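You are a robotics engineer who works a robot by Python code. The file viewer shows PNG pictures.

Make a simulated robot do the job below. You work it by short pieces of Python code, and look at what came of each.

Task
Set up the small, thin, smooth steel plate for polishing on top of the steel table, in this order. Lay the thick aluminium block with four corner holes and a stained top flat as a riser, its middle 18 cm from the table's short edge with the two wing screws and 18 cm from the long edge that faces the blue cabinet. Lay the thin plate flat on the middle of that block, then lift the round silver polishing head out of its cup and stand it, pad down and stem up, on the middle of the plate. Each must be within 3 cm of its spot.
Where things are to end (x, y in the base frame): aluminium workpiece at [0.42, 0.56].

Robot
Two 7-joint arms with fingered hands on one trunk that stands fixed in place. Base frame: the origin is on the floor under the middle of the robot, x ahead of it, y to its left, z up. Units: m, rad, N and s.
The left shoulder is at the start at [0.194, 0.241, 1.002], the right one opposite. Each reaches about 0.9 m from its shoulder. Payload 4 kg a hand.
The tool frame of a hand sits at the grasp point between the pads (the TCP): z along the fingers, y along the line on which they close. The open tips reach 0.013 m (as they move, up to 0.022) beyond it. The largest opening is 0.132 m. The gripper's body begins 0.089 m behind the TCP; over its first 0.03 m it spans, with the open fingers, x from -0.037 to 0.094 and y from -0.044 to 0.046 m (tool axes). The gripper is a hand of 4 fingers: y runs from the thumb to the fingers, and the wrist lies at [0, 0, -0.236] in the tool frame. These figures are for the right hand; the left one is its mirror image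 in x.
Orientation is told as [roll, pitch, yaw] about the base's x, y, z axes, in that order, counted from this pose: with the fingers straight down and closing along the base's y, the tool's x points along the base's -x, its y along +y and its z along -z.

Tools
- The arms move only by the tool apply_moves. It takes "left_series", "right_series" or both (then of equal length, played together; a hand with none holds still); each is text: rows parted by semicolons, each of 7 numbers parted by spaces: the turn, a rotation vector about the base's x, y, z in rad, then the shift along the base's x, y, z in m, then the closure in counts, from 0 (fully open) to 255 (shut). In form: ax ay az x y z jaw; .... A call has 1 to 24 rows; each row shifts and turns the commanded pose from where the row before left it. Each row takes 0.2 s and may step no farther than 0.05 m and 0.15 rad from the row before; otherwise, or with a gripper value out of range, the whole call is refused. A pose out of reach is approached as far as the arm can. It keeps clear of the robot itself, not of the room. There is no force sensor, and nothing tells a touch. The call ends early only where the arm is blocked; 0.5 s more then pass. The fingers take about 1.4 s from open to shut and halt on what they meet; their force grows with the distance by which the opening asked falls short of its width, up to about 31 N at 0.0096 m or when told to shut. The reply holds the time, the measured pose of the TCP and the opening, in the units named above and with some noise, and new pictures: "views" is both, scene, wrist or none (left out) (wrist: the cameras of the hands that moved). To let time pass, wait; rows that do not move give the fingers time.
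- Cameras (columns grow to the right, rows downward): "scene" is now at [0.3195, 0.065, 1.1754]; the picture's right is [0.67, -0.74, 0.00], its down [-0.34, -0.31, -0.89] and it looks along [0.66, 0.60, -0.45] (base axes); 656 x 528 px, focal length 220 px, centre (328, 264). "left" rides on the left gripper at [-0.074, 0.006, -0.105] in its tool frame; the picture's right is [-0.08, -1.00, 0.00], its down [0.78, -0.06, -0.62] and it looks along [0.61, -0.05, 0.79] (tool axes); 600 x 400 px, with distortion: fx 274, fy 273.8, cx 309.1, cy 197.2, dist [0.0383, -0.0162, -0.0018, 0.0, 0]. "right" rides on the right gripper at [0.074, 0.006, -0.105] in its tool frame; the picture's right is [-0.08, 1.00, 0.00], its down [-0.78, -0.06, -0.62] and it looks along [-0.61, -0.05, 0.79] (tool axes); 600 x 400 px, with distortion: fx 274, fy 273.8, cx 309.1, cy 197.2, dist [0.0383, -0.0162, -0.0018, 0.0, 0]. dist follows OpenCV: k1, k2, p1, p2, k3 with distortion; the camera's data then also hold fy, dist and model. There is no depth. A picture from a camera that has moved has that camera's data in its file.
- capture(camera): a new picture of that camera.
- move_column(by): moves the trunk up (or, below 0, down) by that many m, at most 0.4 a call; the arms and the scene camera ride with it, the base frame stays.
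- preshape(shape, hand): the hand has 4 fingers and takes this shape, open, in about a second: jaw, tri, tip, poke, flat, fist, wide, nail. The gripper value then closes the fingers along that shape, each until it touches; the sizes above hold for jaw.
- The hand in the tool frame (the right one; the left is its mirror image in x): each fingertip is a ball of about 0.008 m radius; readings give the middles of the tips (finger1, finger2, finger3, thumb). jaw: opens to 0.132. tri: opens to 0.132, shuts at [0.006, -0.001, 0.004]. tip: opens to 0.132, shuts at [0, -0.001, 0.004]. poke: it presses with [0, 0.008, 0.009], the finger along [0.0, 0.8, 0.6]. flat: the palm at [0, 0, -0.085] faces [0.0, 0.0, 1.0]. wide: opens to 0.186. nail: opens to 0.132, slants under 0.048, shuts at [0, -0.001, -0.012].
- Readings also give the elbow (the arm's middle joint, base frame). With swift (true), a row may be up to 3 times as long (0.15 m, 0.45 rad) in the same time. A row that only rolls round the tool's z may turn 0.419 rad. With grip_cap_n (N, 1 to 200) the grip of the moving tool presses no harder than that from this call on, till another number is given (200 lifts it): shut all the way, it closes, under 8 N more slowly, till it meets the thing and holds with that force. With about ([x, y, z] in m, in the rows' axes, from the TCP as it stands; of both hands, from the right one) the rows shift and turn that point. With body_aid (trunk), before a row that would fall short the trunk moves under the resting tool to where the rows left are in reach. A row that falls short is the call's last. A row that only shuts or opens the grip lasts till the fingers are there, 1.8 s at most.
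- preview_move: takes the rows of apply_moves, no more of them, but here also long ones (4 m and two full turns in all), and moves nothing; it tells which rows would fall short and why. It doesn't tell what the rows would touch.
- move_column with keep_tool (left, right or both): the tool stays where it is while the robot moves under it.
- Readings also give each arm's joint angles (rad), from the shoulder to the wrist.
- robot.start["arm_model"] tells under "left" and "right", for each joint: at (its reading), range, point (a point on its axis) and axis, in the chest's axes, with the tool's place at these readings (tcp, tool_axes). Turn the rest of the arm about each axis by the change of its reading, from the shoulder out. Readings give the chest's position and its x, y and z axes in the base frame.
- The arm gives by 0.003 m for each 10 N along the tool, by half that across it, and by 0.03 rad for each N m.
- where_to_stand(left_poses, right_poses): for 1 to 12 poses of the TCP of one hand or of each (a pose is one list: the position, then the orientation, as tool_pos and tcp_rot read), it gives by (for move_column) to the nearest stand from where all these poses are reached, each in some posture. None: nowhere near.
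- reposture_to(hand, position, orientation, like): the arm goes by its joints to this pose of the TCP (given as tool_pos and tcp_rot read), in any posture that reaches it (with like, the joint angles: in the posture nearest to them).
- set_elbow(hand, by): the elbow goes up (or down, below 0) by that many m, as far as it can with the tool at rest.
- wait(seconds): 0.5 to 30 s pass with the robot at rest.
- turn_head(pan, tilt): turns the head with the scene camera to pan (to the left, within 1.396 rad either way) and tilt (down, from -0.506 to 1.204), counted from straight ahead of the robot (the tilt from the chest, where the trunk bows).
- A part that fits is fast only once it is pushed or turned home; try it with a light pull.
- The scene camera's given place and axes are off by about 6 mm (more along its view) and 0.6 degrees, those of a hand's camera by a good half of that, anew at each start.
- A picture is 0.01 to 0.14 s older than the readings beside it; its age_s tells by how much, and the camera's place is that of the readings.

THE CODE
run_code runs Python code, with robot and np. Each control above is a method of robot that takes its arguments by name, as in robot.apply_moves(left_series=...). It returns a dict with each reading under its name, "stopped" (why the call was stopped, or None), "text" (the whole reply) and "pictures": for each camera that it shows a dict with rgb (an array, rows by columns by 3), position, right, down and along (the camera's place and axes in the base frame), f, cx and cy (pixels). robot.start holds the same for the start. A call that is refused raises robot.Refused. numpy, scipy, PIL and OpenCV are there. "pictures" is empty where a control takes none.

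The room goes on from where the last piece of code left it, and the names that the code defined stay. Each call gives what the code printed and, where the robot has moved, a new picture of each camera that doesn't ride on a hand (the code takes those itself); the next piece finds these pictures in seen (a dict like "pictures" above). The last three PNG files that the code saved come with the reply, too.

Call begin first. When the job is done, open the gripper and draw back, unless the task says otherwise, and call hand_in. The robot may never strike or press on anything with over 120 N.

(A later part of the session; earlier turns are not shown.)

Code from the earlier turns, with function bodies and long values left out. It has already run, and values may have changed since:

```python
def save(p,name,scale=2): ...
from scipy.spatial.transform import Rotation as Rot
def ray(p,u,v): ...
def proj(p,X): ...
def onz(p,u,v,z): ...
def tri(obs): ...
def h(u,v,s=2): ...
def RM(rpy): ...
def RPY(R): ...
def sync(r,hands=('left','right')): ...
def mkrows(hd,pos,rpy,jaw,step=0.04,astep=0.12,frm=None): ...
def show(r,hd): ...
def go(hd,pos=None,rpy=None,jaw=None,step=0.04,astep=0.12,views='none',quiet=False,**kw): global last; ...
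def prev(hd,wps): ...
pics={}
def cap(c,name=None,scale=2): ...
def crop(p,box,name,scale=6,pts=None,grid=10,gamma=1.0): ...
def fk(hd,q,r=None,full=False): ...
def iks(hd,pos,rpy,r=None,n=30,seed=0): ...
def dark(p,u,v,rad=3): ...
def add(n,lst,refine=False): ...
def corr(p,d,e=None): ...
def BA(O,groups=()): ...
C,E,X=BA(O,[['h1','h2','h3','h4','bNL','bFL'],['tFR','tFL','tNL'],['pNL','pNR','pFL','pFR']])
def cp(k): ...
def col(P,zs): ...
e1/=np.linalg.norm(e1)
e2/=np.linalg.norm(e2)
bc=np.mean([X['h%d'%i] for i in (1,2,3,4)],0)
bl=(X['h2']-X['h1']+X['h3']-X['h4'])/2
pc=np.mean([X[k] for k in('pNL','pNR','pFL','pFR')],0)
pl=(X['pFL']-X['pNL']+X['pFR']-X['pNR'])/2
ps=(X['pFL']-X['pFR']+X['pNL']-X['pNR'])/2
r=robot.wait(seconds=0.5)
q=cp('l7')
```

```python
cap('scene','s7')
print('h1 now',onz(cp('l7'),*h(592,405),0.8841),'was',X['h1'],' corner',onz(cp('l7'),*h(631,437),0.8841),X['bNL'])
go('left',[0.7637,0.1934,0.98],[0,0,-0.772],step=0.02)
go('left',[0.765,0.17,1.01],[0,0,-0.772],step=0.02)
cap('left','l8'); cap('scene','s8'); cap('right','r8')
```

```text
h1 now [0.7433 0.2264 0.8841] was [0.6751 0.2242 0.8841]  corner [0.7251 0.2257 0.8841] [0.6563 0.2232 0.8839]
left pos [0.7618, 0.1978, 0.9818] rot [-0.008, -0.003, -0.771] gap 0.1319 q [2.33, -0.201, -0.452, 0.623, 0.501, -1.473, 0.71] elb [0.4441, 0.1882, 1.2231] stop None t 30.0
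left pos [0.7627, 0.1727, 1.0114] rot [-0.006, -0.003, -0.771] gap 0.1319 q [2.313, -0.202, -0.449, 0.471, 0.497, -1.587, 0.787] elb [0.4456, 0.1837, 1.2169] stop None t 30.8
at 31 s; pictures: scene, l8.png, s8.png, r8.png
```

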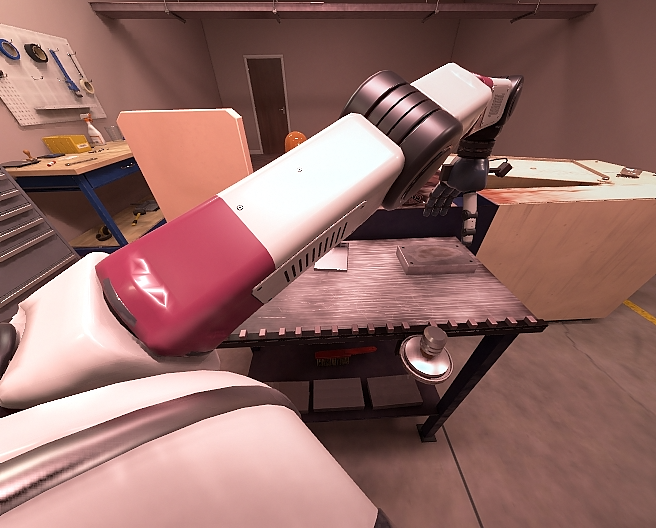

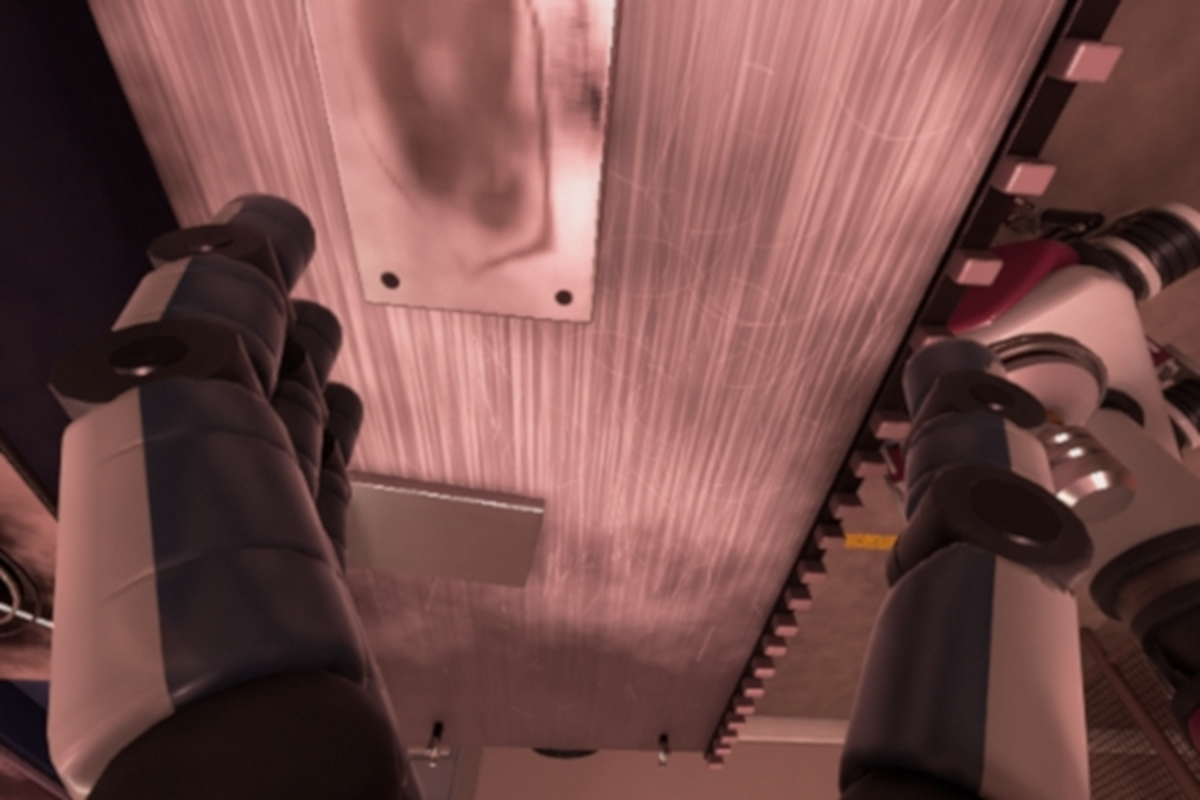

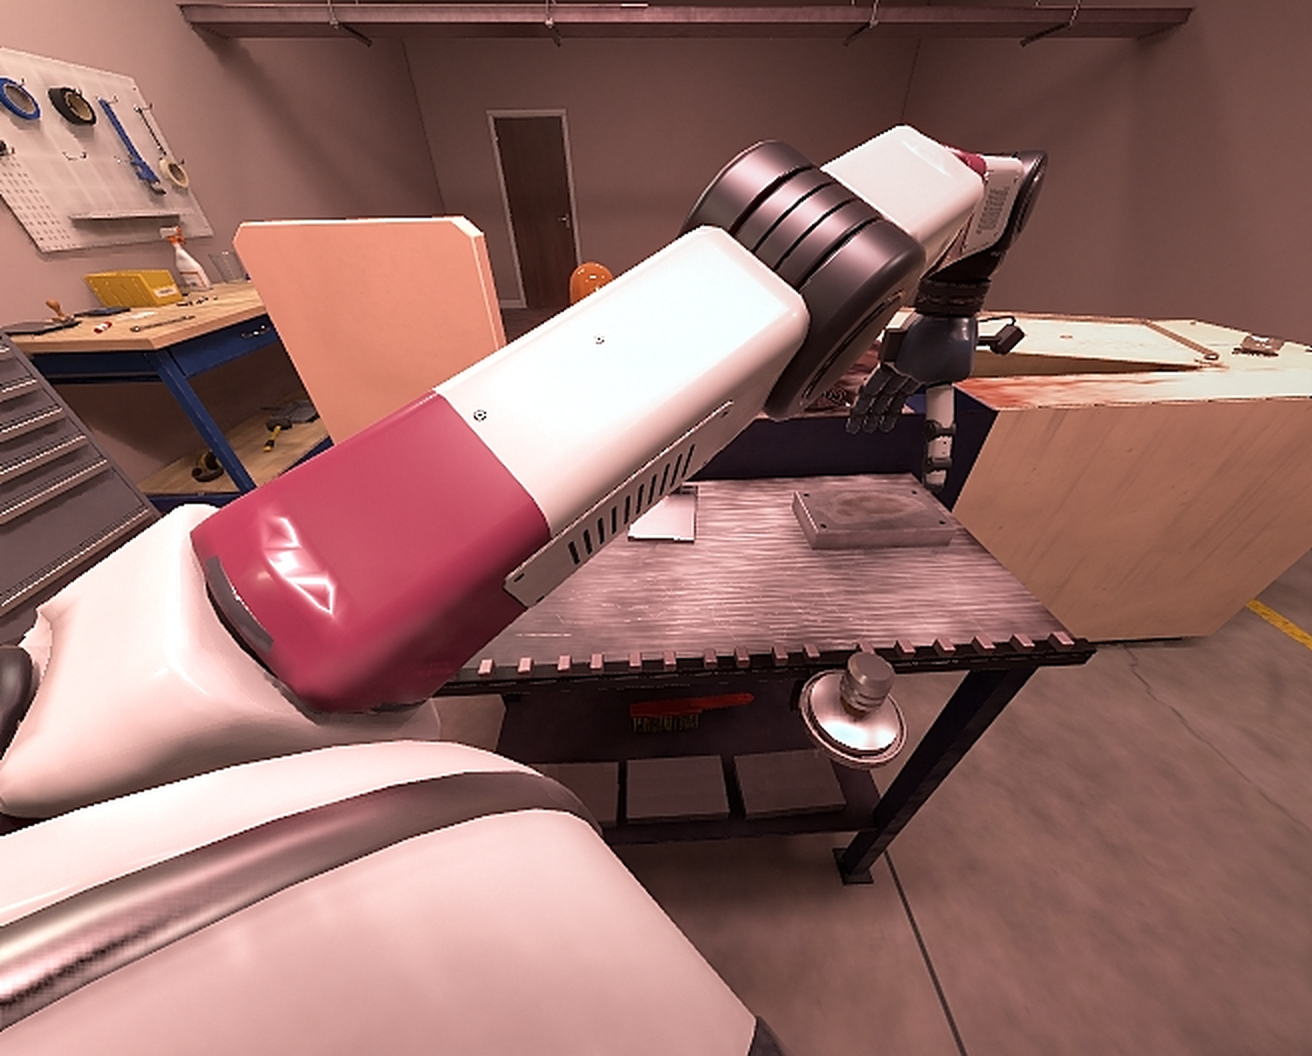

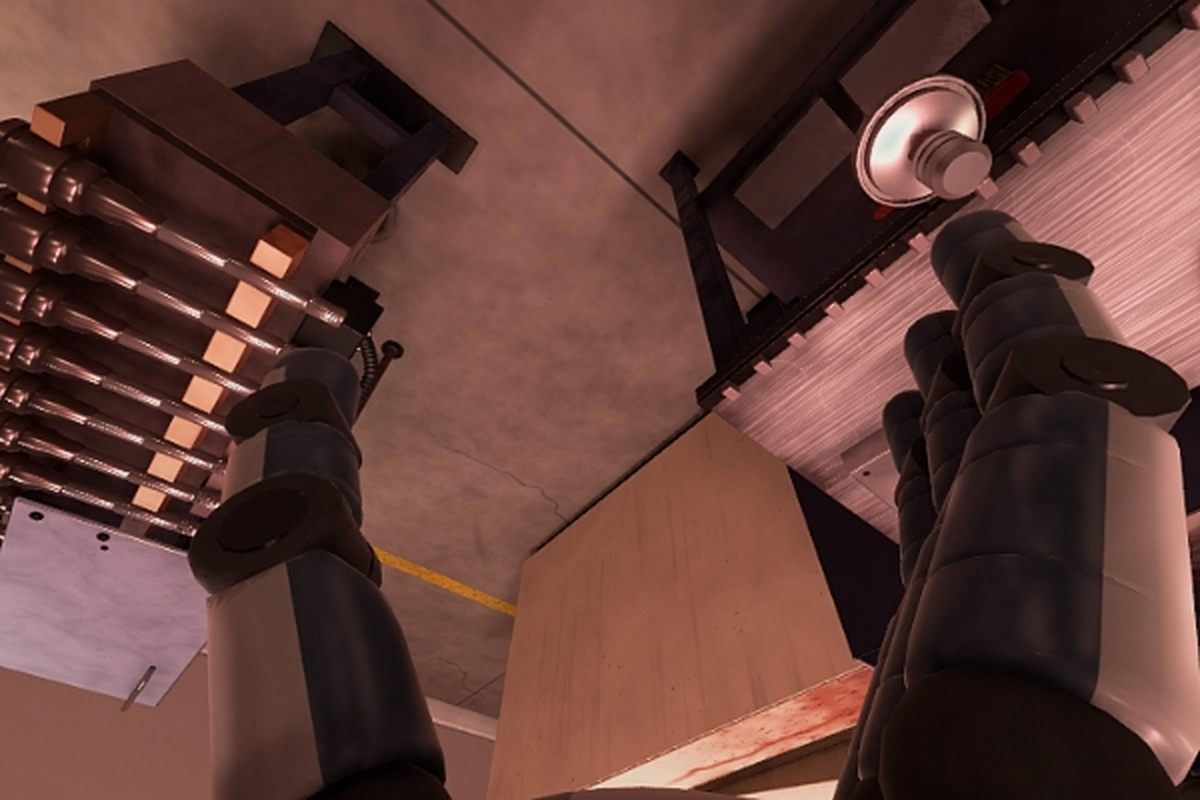

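```python
def hole(k,u,v,z,rad=6):
    return onz(cp(k),*dark(pics[k],*h(u,v),rad=rad),z)
a1=hole('l8',564,297,.8841); a4=hole('l8',390,280,.8841); a2=hole('r8',866,474,.8841,3)
print(a1,a4,a2,np.linalg.norm(a1-a4),np.linalg.norm(a1-a2))
print('edge',onz(cp('l8'),*h(589,321),.8841),onz(cp('l8'),*h(616,0),.8841),onz(cp('l8'),*h(366,301),.8841),onz(cp('l8'),*h(304,0),.8841))
d=a4-a1; yawb=np.arctan2(d[1],d[0])-np.pi/2; print(yawb, np.arctan2(*(a2-a1)[1::-1]))
d1=onz(cp('l8'),*h(616,0),.8841)-onz(cp('l8'),*h(589,321),.8841); d2=onz(cp('l8'),*h(304,0),.8841)-onz(cp('l8'),*h(366,301),.8841)
print(np.arctan2(d1[1],d1[0]),np.arctan2(d2[1],d2[0]))
bc2=(a1+a4)/2+0.0848*np.array([np.cos(yawb),np.sin(yawb),0]); print(bc2)
print(robot.where_to_stand(left_poses=[[*bc2[:2],0.868,0,0,yawb],[*bc2[:2],0.95,0,0,yawb],[0.42,0.56,0.868,0,0,yawb]])['text'])
print(robot.where_to_stand(left_poses=[[*bc2[:2],0.868,0,0,yawb],[*bc2[:2],0.95,0,0,yawb]])['text'])
```

```text
[0.7425 0.2262 0.8841] [0.7998 0.2805 0.8841] [0.857  0.1009 0.8841] 0.07893257644494162 0.16964927258779022
edge [0.7252 0.2256 0.8841] [0.812  0.135  0.8841] [0.8005 0.2979 0.8841] [0.8793 0.2159 0.8841]
-0.81170588170001 -0.8304430851593444
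-0.8072996783399484 -0.8054013206951628
[0.8295 0.1918 0.8841]
by: None
by: None
at 31 s; pictures: scene
```

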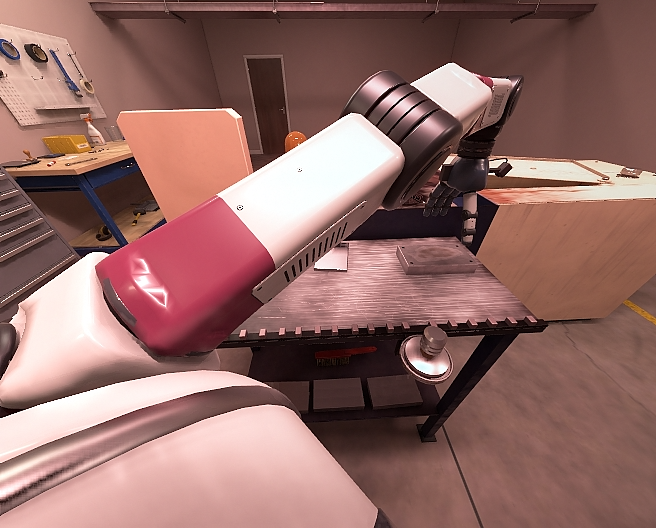

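```python
yawb=-0.808
for o in iks('left',np.r_[bc2[:2],0.868],[0,0,yawb],r=robot.start,n=12): print(np.round(o[0],2),o[1],round(o[2],2))
ax=np.array([np.cos(yawb),np.sin(yawb),0]); ay=np.array([-np.sin(yawb),np.cos(yawb),0])
def tilted(yaw,th): # lean about closing axis; th>0 puts the wrist toward -ax
    ay=np.array([-np.sin(yaw),np.cos(yaw),0])
    return Rot.from_rotvec(-th*ay).as_matrix()@RM([0,0,yaw])
print(tilted(yawb,0.2)[:,2])
for th in (0,0.05,0.1,0.15,0.2):
  for off in (0,0.01):
    P=bc2-off*ax
    print(th,off,robot.where_to_stand(left_poses=[[*P[:2],0.868,*RPY(tilted(yawb,th))]])['text'])
```

```text
[ 2.63 -0.17 -0.3   0.64 -2.8   1.42 -2.41] [0.5119 0.1909 1.1249] 0.07
[ 2.6   0.09  0.56  0.64 -0.55 -1.45  1.01] [0.518  0.2553 1.1183] 0.37
[ 2.2   0.2   2.03  0.64  1.2   1.86 -1.99] [0.5353 0.2826 1.0235] 0.14
[ 2.56  0.13  0.74  0.64  2.41  1.48 -2.08] [0.5201 0.2663 1.1101] 0.41
[ 2.57  0.12  0.69  0.64  2.46  1.47 -2.09] [0.5195 0.2634 1.1126] 0.4
[ 2.59  0.1   0.59  0.64 -0.58 -1.45  1.02] [0.5183 0.2573 1.1171] 0.38
[ 0.1373 -0.1436 -0.9801]
0 0 by: None
0 0.01 by: None
0.05 0 by: None
0.05 0.01 by: -0.1
0.1 0 by: -0.1
0.1 0.01 by: -0.1
0.15 0 by: -0.1
0.15 0.01 by: -0.1
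0.2 0 by: -0.1
0.2 0.01 by: -0.1
at 31 s; pictures: scene
```

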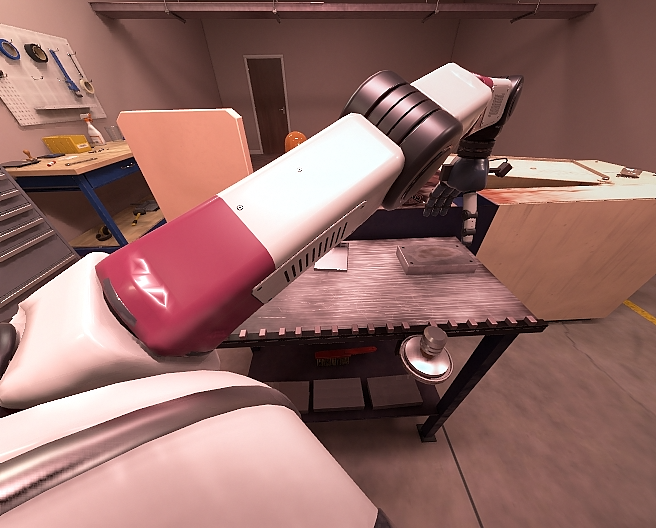

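```python
r=robot.move_column(by=-0.095,keep_tool='left'); last=r; sync(r); show(r,'left'); show(r,'right'); print(r['chest position'],r['trunk travel left (down, up)'])
prev('left',[([*bc2[:2],0.95],[0,0,yawb]),([*bc2[:2],0.868],None),([*bc2[:2],0.92],None),([0.70,0.25,0.92],None),([0.55,0.40,0.92],None),([0.42,0.56,0.92],None),([0.42,0.56,0.868],None)])
```

```text
left pos [0.7621, 0.1736, 1.013] rot [-0.006, 0.001, -0.772] gap 0.1319 q [2.656, -0.283, -0.487, 0.742, 0.555, -1.566, 0.702] elb [0.4458, 0.1596, 1.2257] stop None t 32.2
right pos [0.446, -0.1492, 1.1806] rot [0.0, -0.012, -0.006] gap 0.1317 q [2.979, 0.634, 1.515, 1.744, -0.703, -1.904, -0.325] elb [0.3333, -0.4201, 1.2885] stop None t 32.2
[0.1432, 0.0, 1.0591] [-0.072, 0.279]
left hand would fall short: row 1, 2, 3 (row 1: the arm is stretched; short by 0.039 m and 0.017 rad; another posture of the arm reaches the last pose; with body_aid the robot looks for a place from which the rows are in reach)
left fingertips at the last pose, as now bent (base frame): [[0.49, 0.594, 0.861], [0.474, 0.611, 0.861], [0.458, 0.627, 0.861], [0.366, 0.507, 0.862]]
at 32 s; pictures: scene
```

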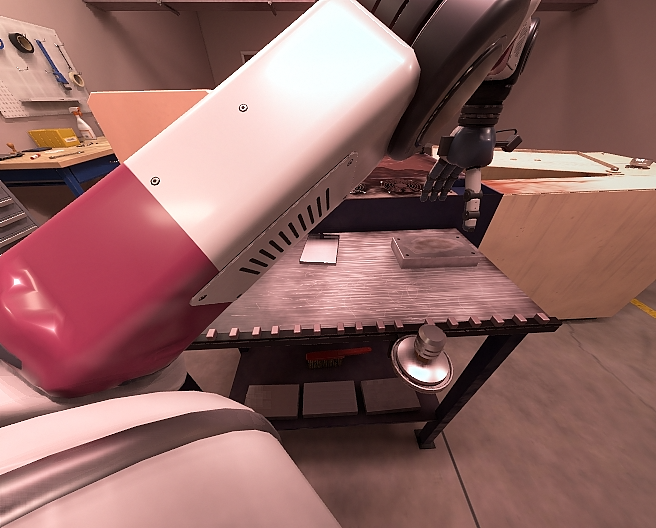

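```python
print(last['text'])
print(tri([(cp(k),*h(u,v)) for k,u,v in [('r1',218,280),('r2',372,270),('r8',342,316)]]))
print(tri([(cp(k),*h(u,v)) for k,u,v in [('r1',24,482),('r2',93,458),('r8',36,515)]]))
print('cab corner',tri([(cp(k),*h(u,v)) for k,u,v in [('r1',692,588),('r2',829,582),('s1',981,451),('s0',999,457)]]))
print('cab corner L',tri([(cp(k),*h(u,v)) for k,u,v in [('s1',552,470),('s3',497,428)]]))
```

```text
time: 32.2
left_tool_pos: [0.7621, 0.1736, 1.013]
left_tcp_rot: [-0.006, 0.001, -0.772]
left_finger_gap: 0.1319
left_shape: jaw
left_fingertips: [[-0.0237, 0.0746, 0.0048], [0.0004, 0.0736, 0.0044], [0.0232, 0.0735, 0.0054], [-0.0001, -0.0764, 0.0038]]
left_joint angles: [2.656, -0.283, -0.487, 0.742, 0.555, -1.566, 0.702]
left_elbow: [0.4458, 0.1596, 1.2257]
left hand out of reach, approached as far as the arm can: row 1
right_tool_pos: [0.446, -0.1492, 1.1806]
right_tcp_rot: [0.0, -0.012, -0.006]
right_finger_gap: 0.1317
right_shape: jaw
right_fingertips: [[0.0229, 0.0737, 0.0056], [-0.0001, 0.0744, 0.0053], [-0.0232, 0.0742, 0.0055], [-0.0001, -0.0746, 0.0042]]
right_joint angles: [2.979, 0.634, 1.515, 1.744, -0.703, -1.904, -0.325]
right_elbow: [0.3333, -0.4201, 1.2885]
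trunk travel left (down, up): [-0.072, 0.279]
chest position: [0.1432, 0.0, 1.0591]
chest axes: [[0.8995, 0.0, -0.4369], [0.0, 1.0, 0.0], [0.4369, 0.0, 0.8995]]
head pan, tilt: [0.74, 0.649]
(array([ 0.681 , -0.5018,  0.75  ]), [0.005, 0.0031, 0.0019])
(array([ 1.1646, -1.3374,  0.5858]), [0.0472, 0.0258, 0.0314])
cab corner (array([1.1469, 0.1176, 0.9566]), [0.0008, 0.0014, 0.0034, 0.0033])
cab corner L (array([0.5286, 0.6998, 0.9675]), [0.0003, 0.0003])
at 32 s; pictures: none, as the robot has not moved
```

```python
go('right',[0.47,-0.22,1.12],[0,0,0])
sols=iks('left',np.array([0.74,0.2,1.0]),[0,0,yawb],n=20)
for o in sols: print(np.round(o[0],2),o[1],round(o[2],2))
```

```text
right pos [0.471, -0.2212, 1.1196] rot [0.004, 0.003, 0.005] gap 0.1317 q [2.817, 0.852, 1.531, 1.894, -0.86, -1.911, -0.417] elb [0.3342, -0.4809, 1.2313] stop None t 33.3
[ 2.66  0.26  0.75  0.99 -0.72 -1.49  1.18] [0.4416 0.3107 1.238 ] 0.31
[ 2.74 -0.29 -0.45  0.99 -2.62  1.43 -2.57] [0.4254 0.1551 1.2543] 0.11
[ 2.43  0.39  1.33  0.99  1.93  1.72 -1.8 ] [0.4628 0.3454 1.1784] 0.29
[ 2.21  0.39  1.81  0.99  1.55  1.93 -1.77] [0.4799 0.3452 1.1241] 0.07
[ 2.43  0.39  1.34  0.99 -1.22 -1.72  1.34] [0.4631 0.3456 1.1776] 0.28
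[ 2.77  0.09  0.34  0.99  2.83  1.39 -2.15] [0.4294 0.2628 1.2659] 0.03
[ 2.64  0.29  0.83  0.99  2.35  1.52 -1.93] [0.4442 0.3174 1.2313] 0.33
[ 2.42  0.39  1.34  0.99 -1.22 -1.72  1.34] [0.4631 0.3456 1.1775] 0.28
[ 2.74  0.15  0.47  0.99 -0.45 -1.41  1.06] [0.4329 0.2805 1.2588] 0.23
[ 2.25  0.4   1.73  0.99 -1.52 -1.9   1.37] [0.477  0.3471 1.1339] 0.11
[ 2.77  0.08  0.31  0.99  2.86  1.38 -2.16] [0.4289 0.2597 1.2669] 0.01
[ 2.73 -0.31 -0.49  0.99  0.57 -1.44  0.55] [0.426  0.1499 1.2511] 0.09
at 33 s; pictures: scene
```

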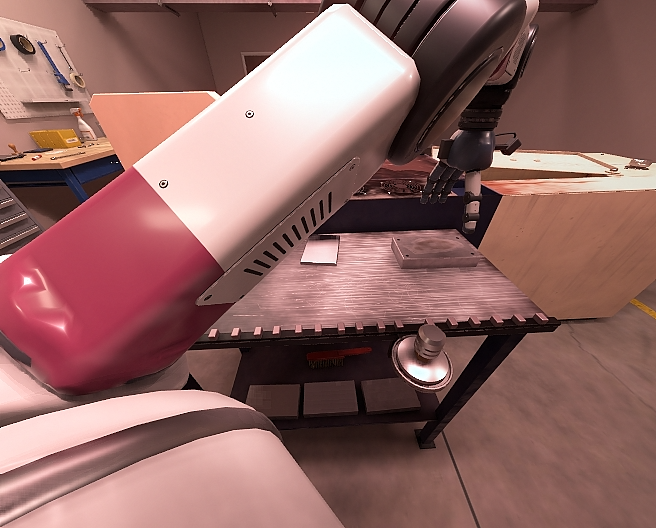

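```python
r=robot.reposture_to(hand='left',position=[0.74,0.2,1.01],orientation=[0,0,yawb],like=[2.6,0.3,0.9,0.99,-0.85,-1.55,1.22]); last=r; sync(r); show(r,'left')
r=robot.move_column(by=-0.065,keep_tool='left'); last=r; sync(r); show(r,'left'); show(r,'right'); print(r['chest position'],r['trunk travel left (down, up)'], 'out of reach' in r['text'])
prev('left',[([*bc2[:2],0.93],[0,0,yawb]),([*bc2[:2],0.868],None),([*bc2[:2],0.91],None),([0.70,0.25,0.92],None),([0.55,0.40,0.92],None),([0.42,0.56,0.92],None),([0.42,0.56,0.868],None)])
```

```text
left pos [0.7364, 0.1997, 1.0167] rot [0.005, -0.004, -0.805] gap 0.1319 q [2.67, 0.278, 0.812, 0.974, -0.768, -1.539, 1.201] elb [0.4411, 0.3129, 1.2394] stop None t 35.8
left pos [0.7397, 0.1997, 1.0096] rot [0.003, -0.004, -0.807] gap 0.1319 q [2.969, 0.374, 0.979, 1.089, -0.857, -1.672, 1.309] elb [0.4614, 0.3447, 1.1924] stop None t 37.5
right pos [0.472, -0.2206, 1.0536] rot [-0.004, 0.007, 0.003] gap 0.1317 q [2.972, 0.89, 1.703, 2.005, -0.791, -1.967, -0.262] elb [0.3784, -0.4889, 1.1479] stop None t 37.5
[0.1899, 0.0007, 0.9963] [-0.007, 0.344] False
left hand would fall short: row 6, 7 (row 6: joint 1, 6 at its end (1 is at the shoulder); short by 0.135 m and 0.0 rad; another posture of the arm reaches the last pose; with body_aid the robot looks for a place from which the rows are in reach)
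left fingertips at the last pose, as now bent (base frame): [[0.49, 0.595, 0.863], [0.474, 0.611, 0.863], [0.458, 0.628, 0.863], [0.365, 0.508, 0.865]]
at 38 s; pictures: scene
```

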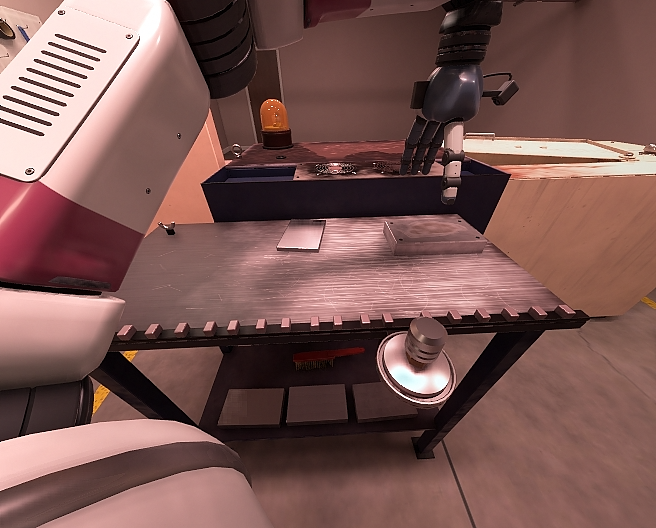

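```python
r=go('left',[0.80,0.195,0.96],[0,0,yawb],step=0.025)
r=go('left',[*bc2[:2],0.925],[0,0,yawb],step=0.02)
cap('left','l9'); cap('scene','s9')
def rect(c,yaw,L,W,z):
    ax=np.array([np.cos(yaw),np.sin(yaw),0]); ay=np.array([-np.sin(yaw),np.cos(yaw),0])
    return [np.r_[c[:2],z]+sx*L/2*ax+sy*W/2*ay for sx in(-1,0,1) for sy in(-1,1)]
crop(cp('l9'),(0,0,600,400),'l9.png',2,pts=rect(bc2,yawb,.195,.106,.884)+[a1,a4],grid=50)
```

```text
left pos [0.8015, 0.1944, 0.9582] rot [-0.005, 0.002, -0.809] gap 0.1319 q [2.787, 0.237, 0.976, 0.773, -0.888, -1.676, 1.171] elb [0.5059, 0.2986, 1.1462] stop None t 38.8
left pos [0.8301, 0.1912, 0.9255] rot [-0.003, 0.0, -0.809] gap 0.1319 q [2.674, 0.147, 0.955, 0.565, -0.89, -1.672, 1.079] elb [0.5271, 0.2666, 1.1111] stop None t 40.1
at 40 s; pictures: scene, s9.png, l9.png
```

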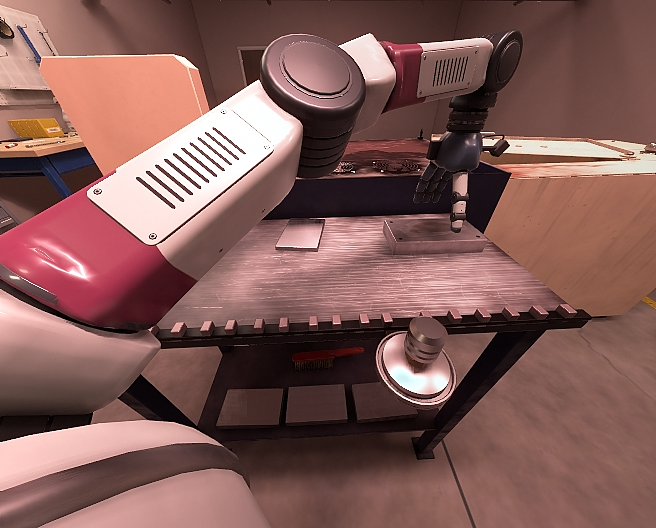

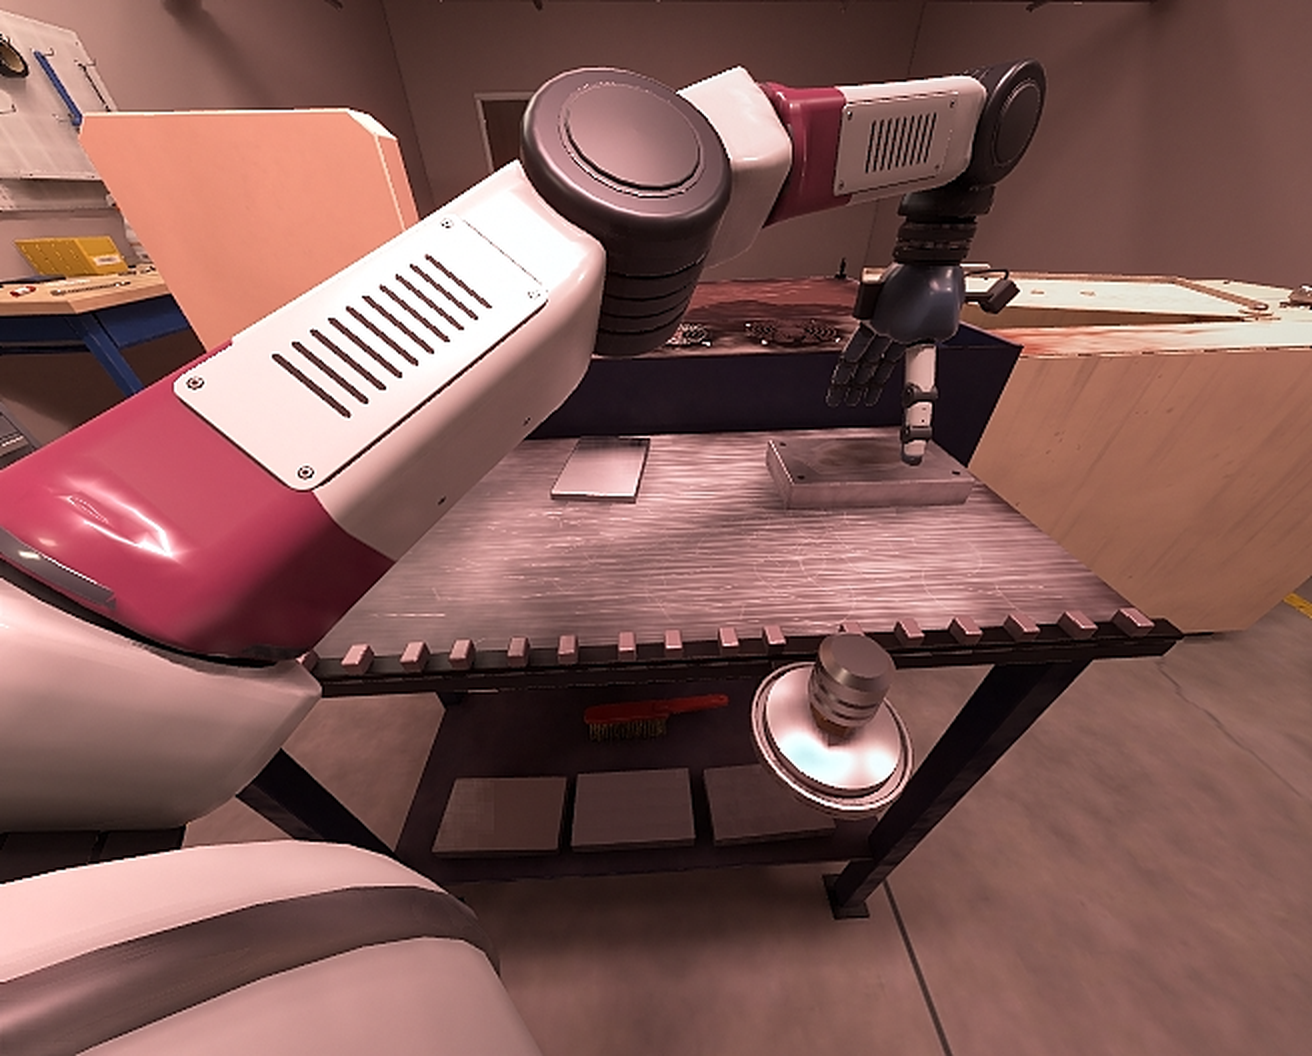

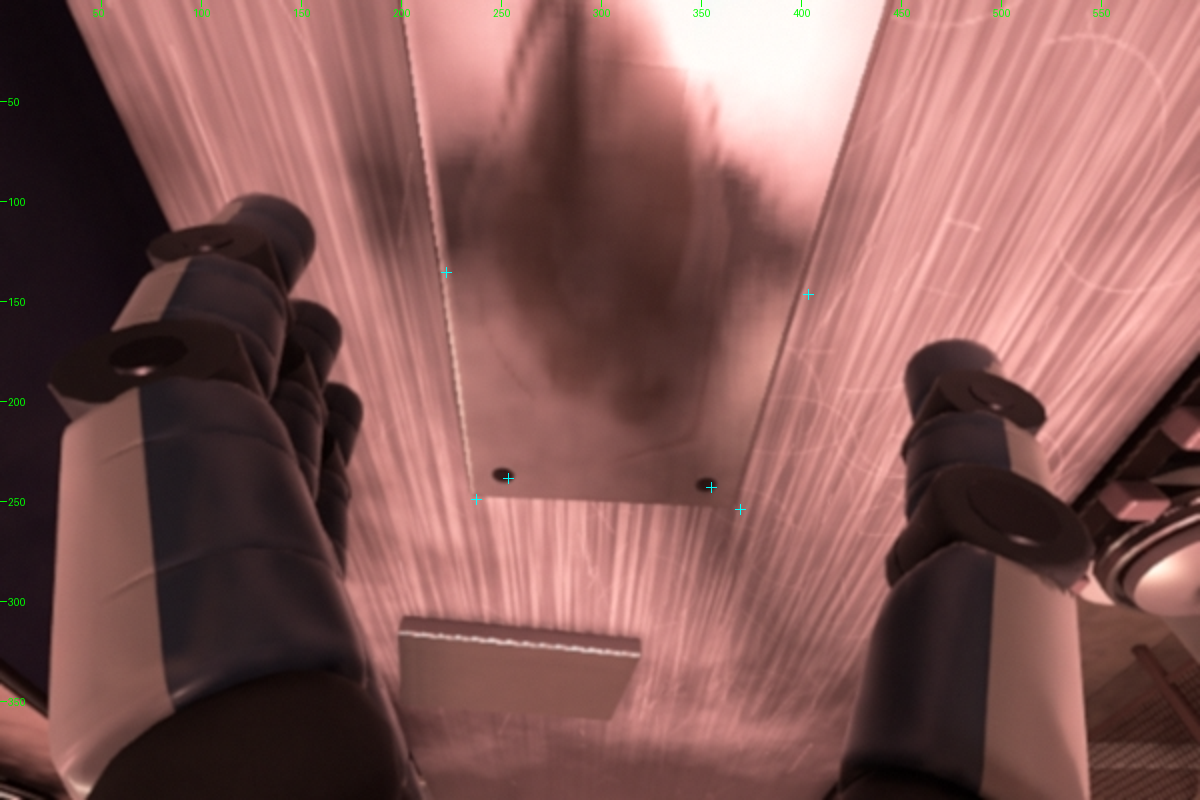

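```python
g=bc2+0.002*ay+0.001*ax
r=go('left',[*g[:2],0.90],[0,0,yawb],step=0.0125)
cap('left','l10')
q=cp('l10'); uv=proj(q,[a1,a4]); print([onz(q,*dark(q,u,v,rad=9),.8841) for u,v in uv],a1,a4)
crop(q,(0,0,600,400),'l10.png',2,pts=rect(bc2,yawb,.195,.106,.884)+[a1,a4],grid=50)
```

```text
left pos [0.8323, 0.1923, 0.9] rot [-0.003, 0.0, -0.809] gap 0.1319 q [2.658, 0.171, 0.939, 0.628, -0.89, -1.613, 1.101] elb [0.5286, 0.276, 1.1072] stop None t 41.2
[array([0.7436, 0.226 , 0.8841]), array([0.8011, 0.2802, 0.8841])] [0.7425 0.2262 0.8841] [0.7998 0.2805 0.8841]
at 41 s; pictures: scene, l10.png
```

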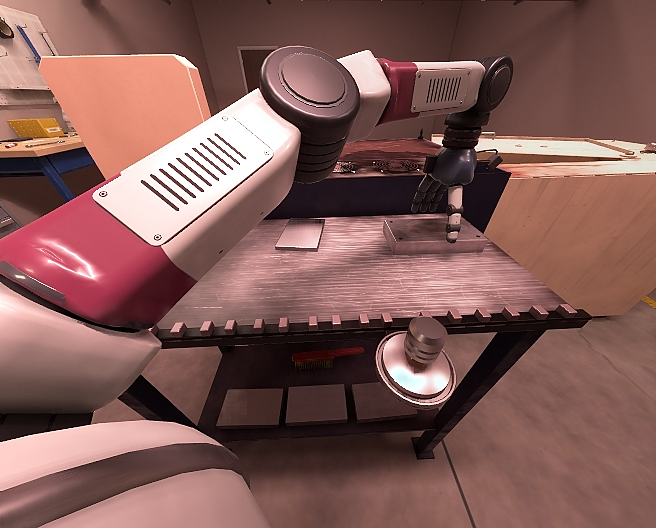

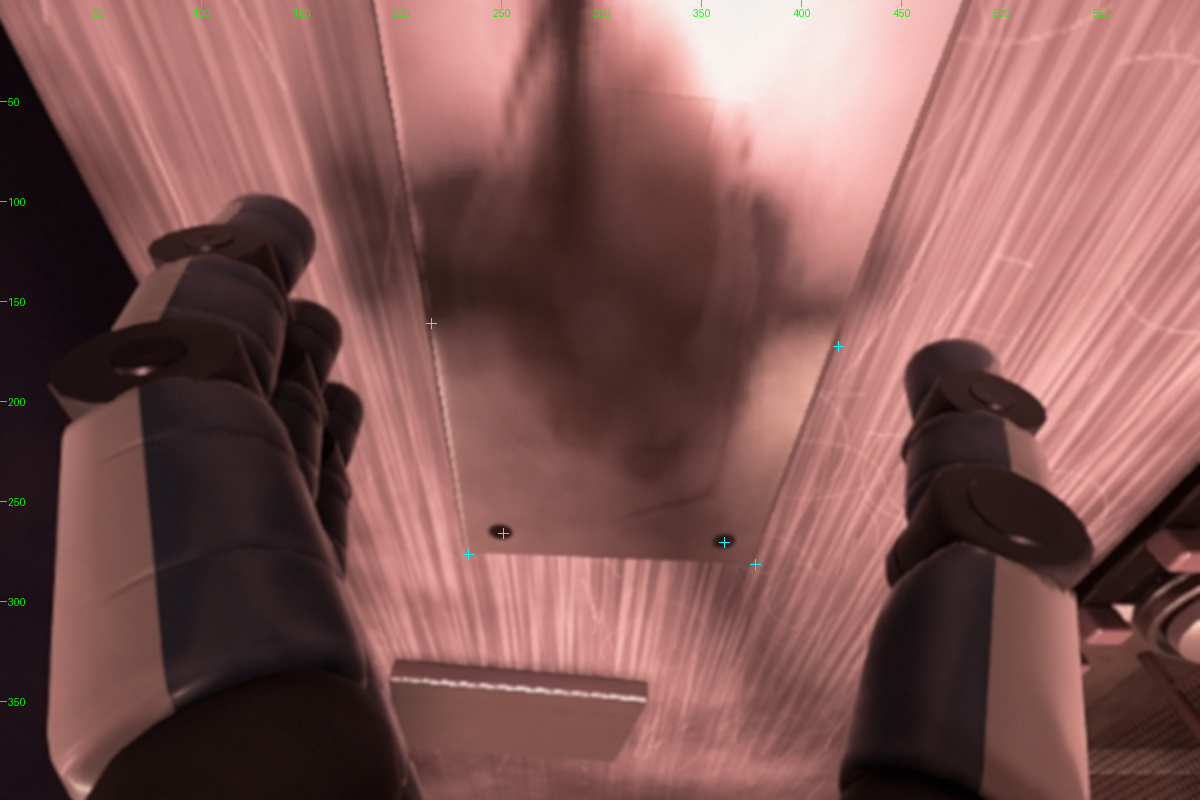

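```python
g=bc2+0.0005*ay+0.001*ax
r=go('left',[*g[:2],0.869],[0,0,yawb],step=0.011)
r=go('left',jaw=255); print(r['left_fingertips'])
cap('left','l11'); p=cap('scene','s11'); crop(p,(370,150,510,270),'a.png',7,gamma=0.7)
```

```text
left pos [0.8305, 0.1924, 0.8691] rot [-0.003, 0.0, -0.807] gap 0.1319 q [2.642, 0.202, 0.918, 0.724, -0.892, -1.532, 1.14] elb [0.5271, 0.2868, 1.1001] stop None t 42.2
left pos [0.8307, 0.1926, 0.8694] rot [-0.004, 0.0, -0.807] gap 0.1057 q [2.642, 0.202, 0.92, 0.726, -0.892, -1.532, 1.138] elb [0.5271, 0.2868, 1.1001] stop None t 44.0
[[-0.0227, 0.0589, 0.0053], [-0.0003, 0.059, 0.0063], [0.0228, 0.0597, 0.0058], [0.0001, -0.0627, 0.0038]]
at 44 s; pictures: scene, l11.png, s11.png, a.png
```

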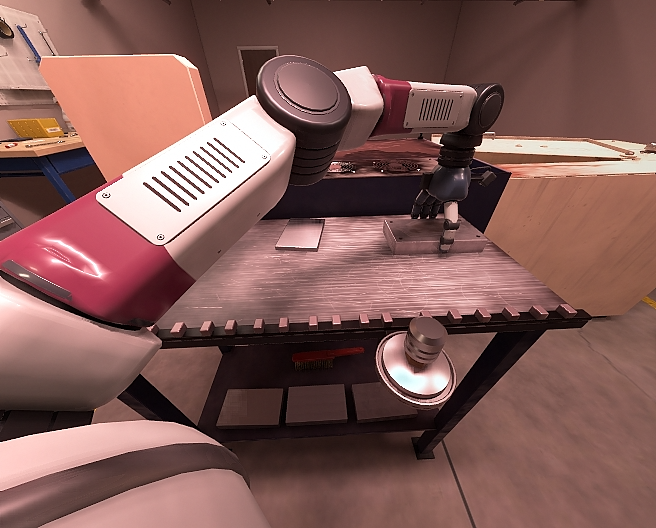

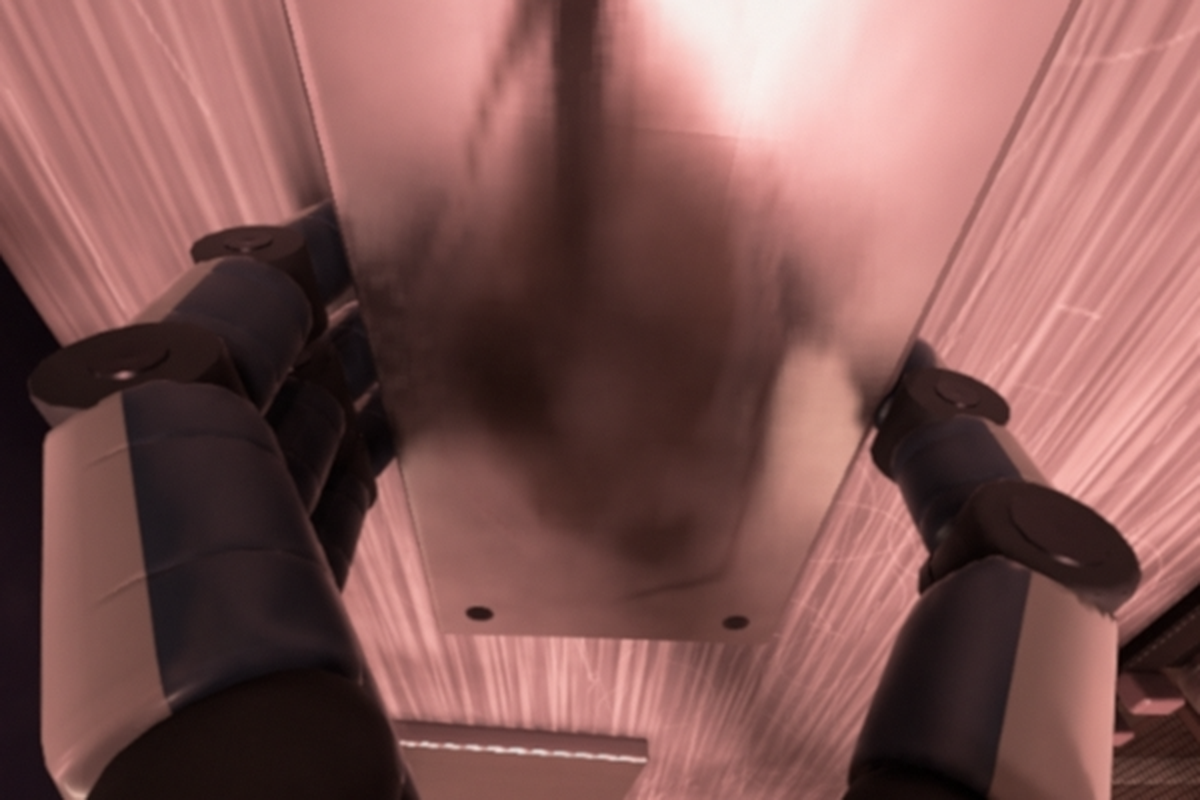

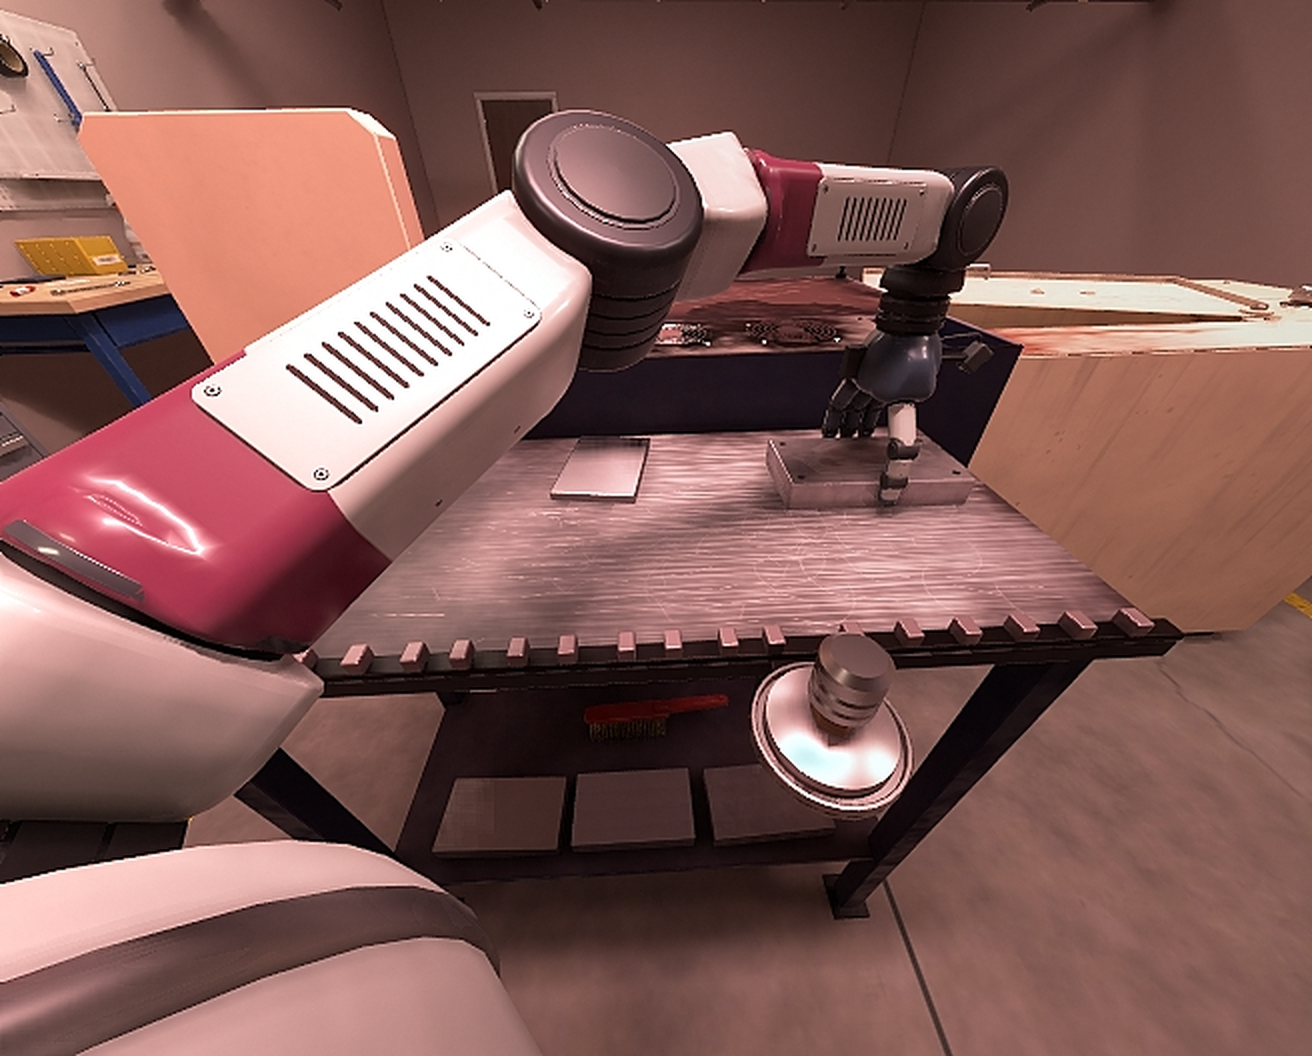

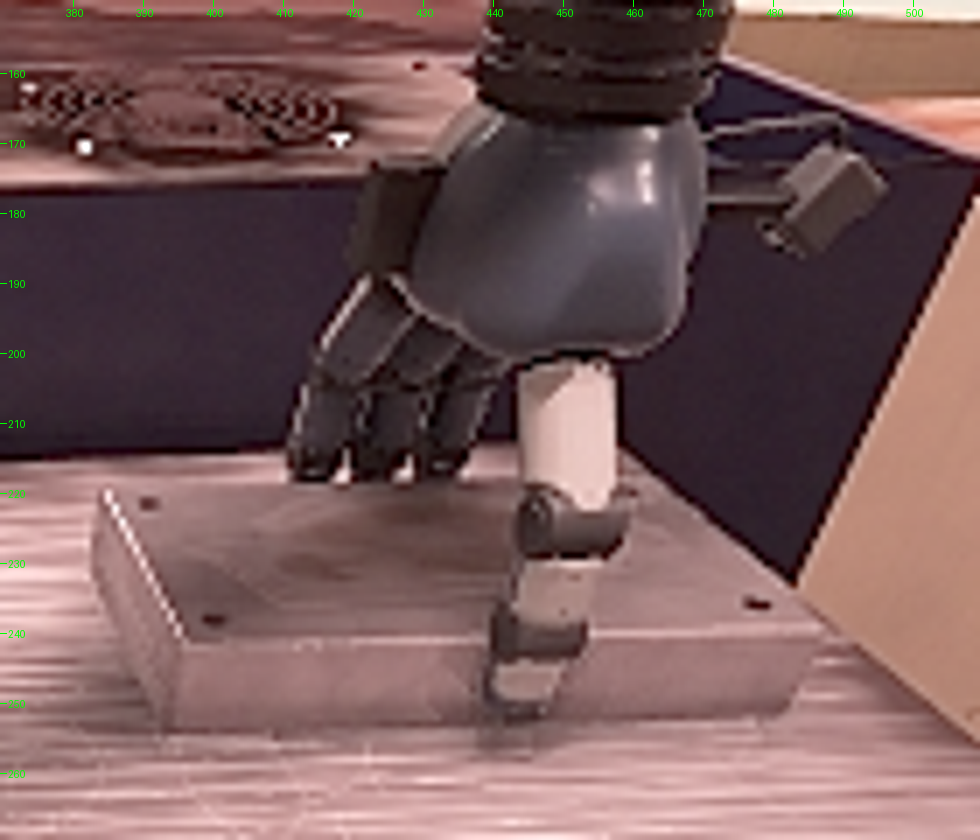

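```python
r=go('left',[*g[:2],0.90],None,step=0.006); print(r['left_fingertips'])
cap('left','l12'); p=cap('scene','s12'); crop(p,(370,150,510,270),'a.png',7,gamma=0.7)
for k in('l11','l12'): print([dark(pics[k],*h(u,v),rad=9) for u,v in[(479,613),(735,622)]])
```

```text
left pos [0.8322, 0.1916, 0.901] rot [-0.005, 0.002, -0.807] gap 0.1038 q [2.669, 0.166, 0.916, 0.637, -0.867, -1.607, 1.101] elb [0.5249, 0.2745, 1.1084] stop None t 45.8
[[-0.0227, 0.0589, 0.0053], [-0.0003, 0.059, 0.0063], [0.0228, 0.0597, 0.0058], [-0.0003, -0.0614, 0.0037]]
[(np.float64(239.33737373737375), np.float64(306.2637205387206)), (np.float64(367.2142145193044), np.float64(310.8807795909289))]
[(np.float64(240.18910107505846), np.float64(302.44477590043283)), (np.float64(366.5823122003197), np.float64(307.3772399387743))]
at 46 s; pictures: scene, l12.png, s12.png, a.png
```

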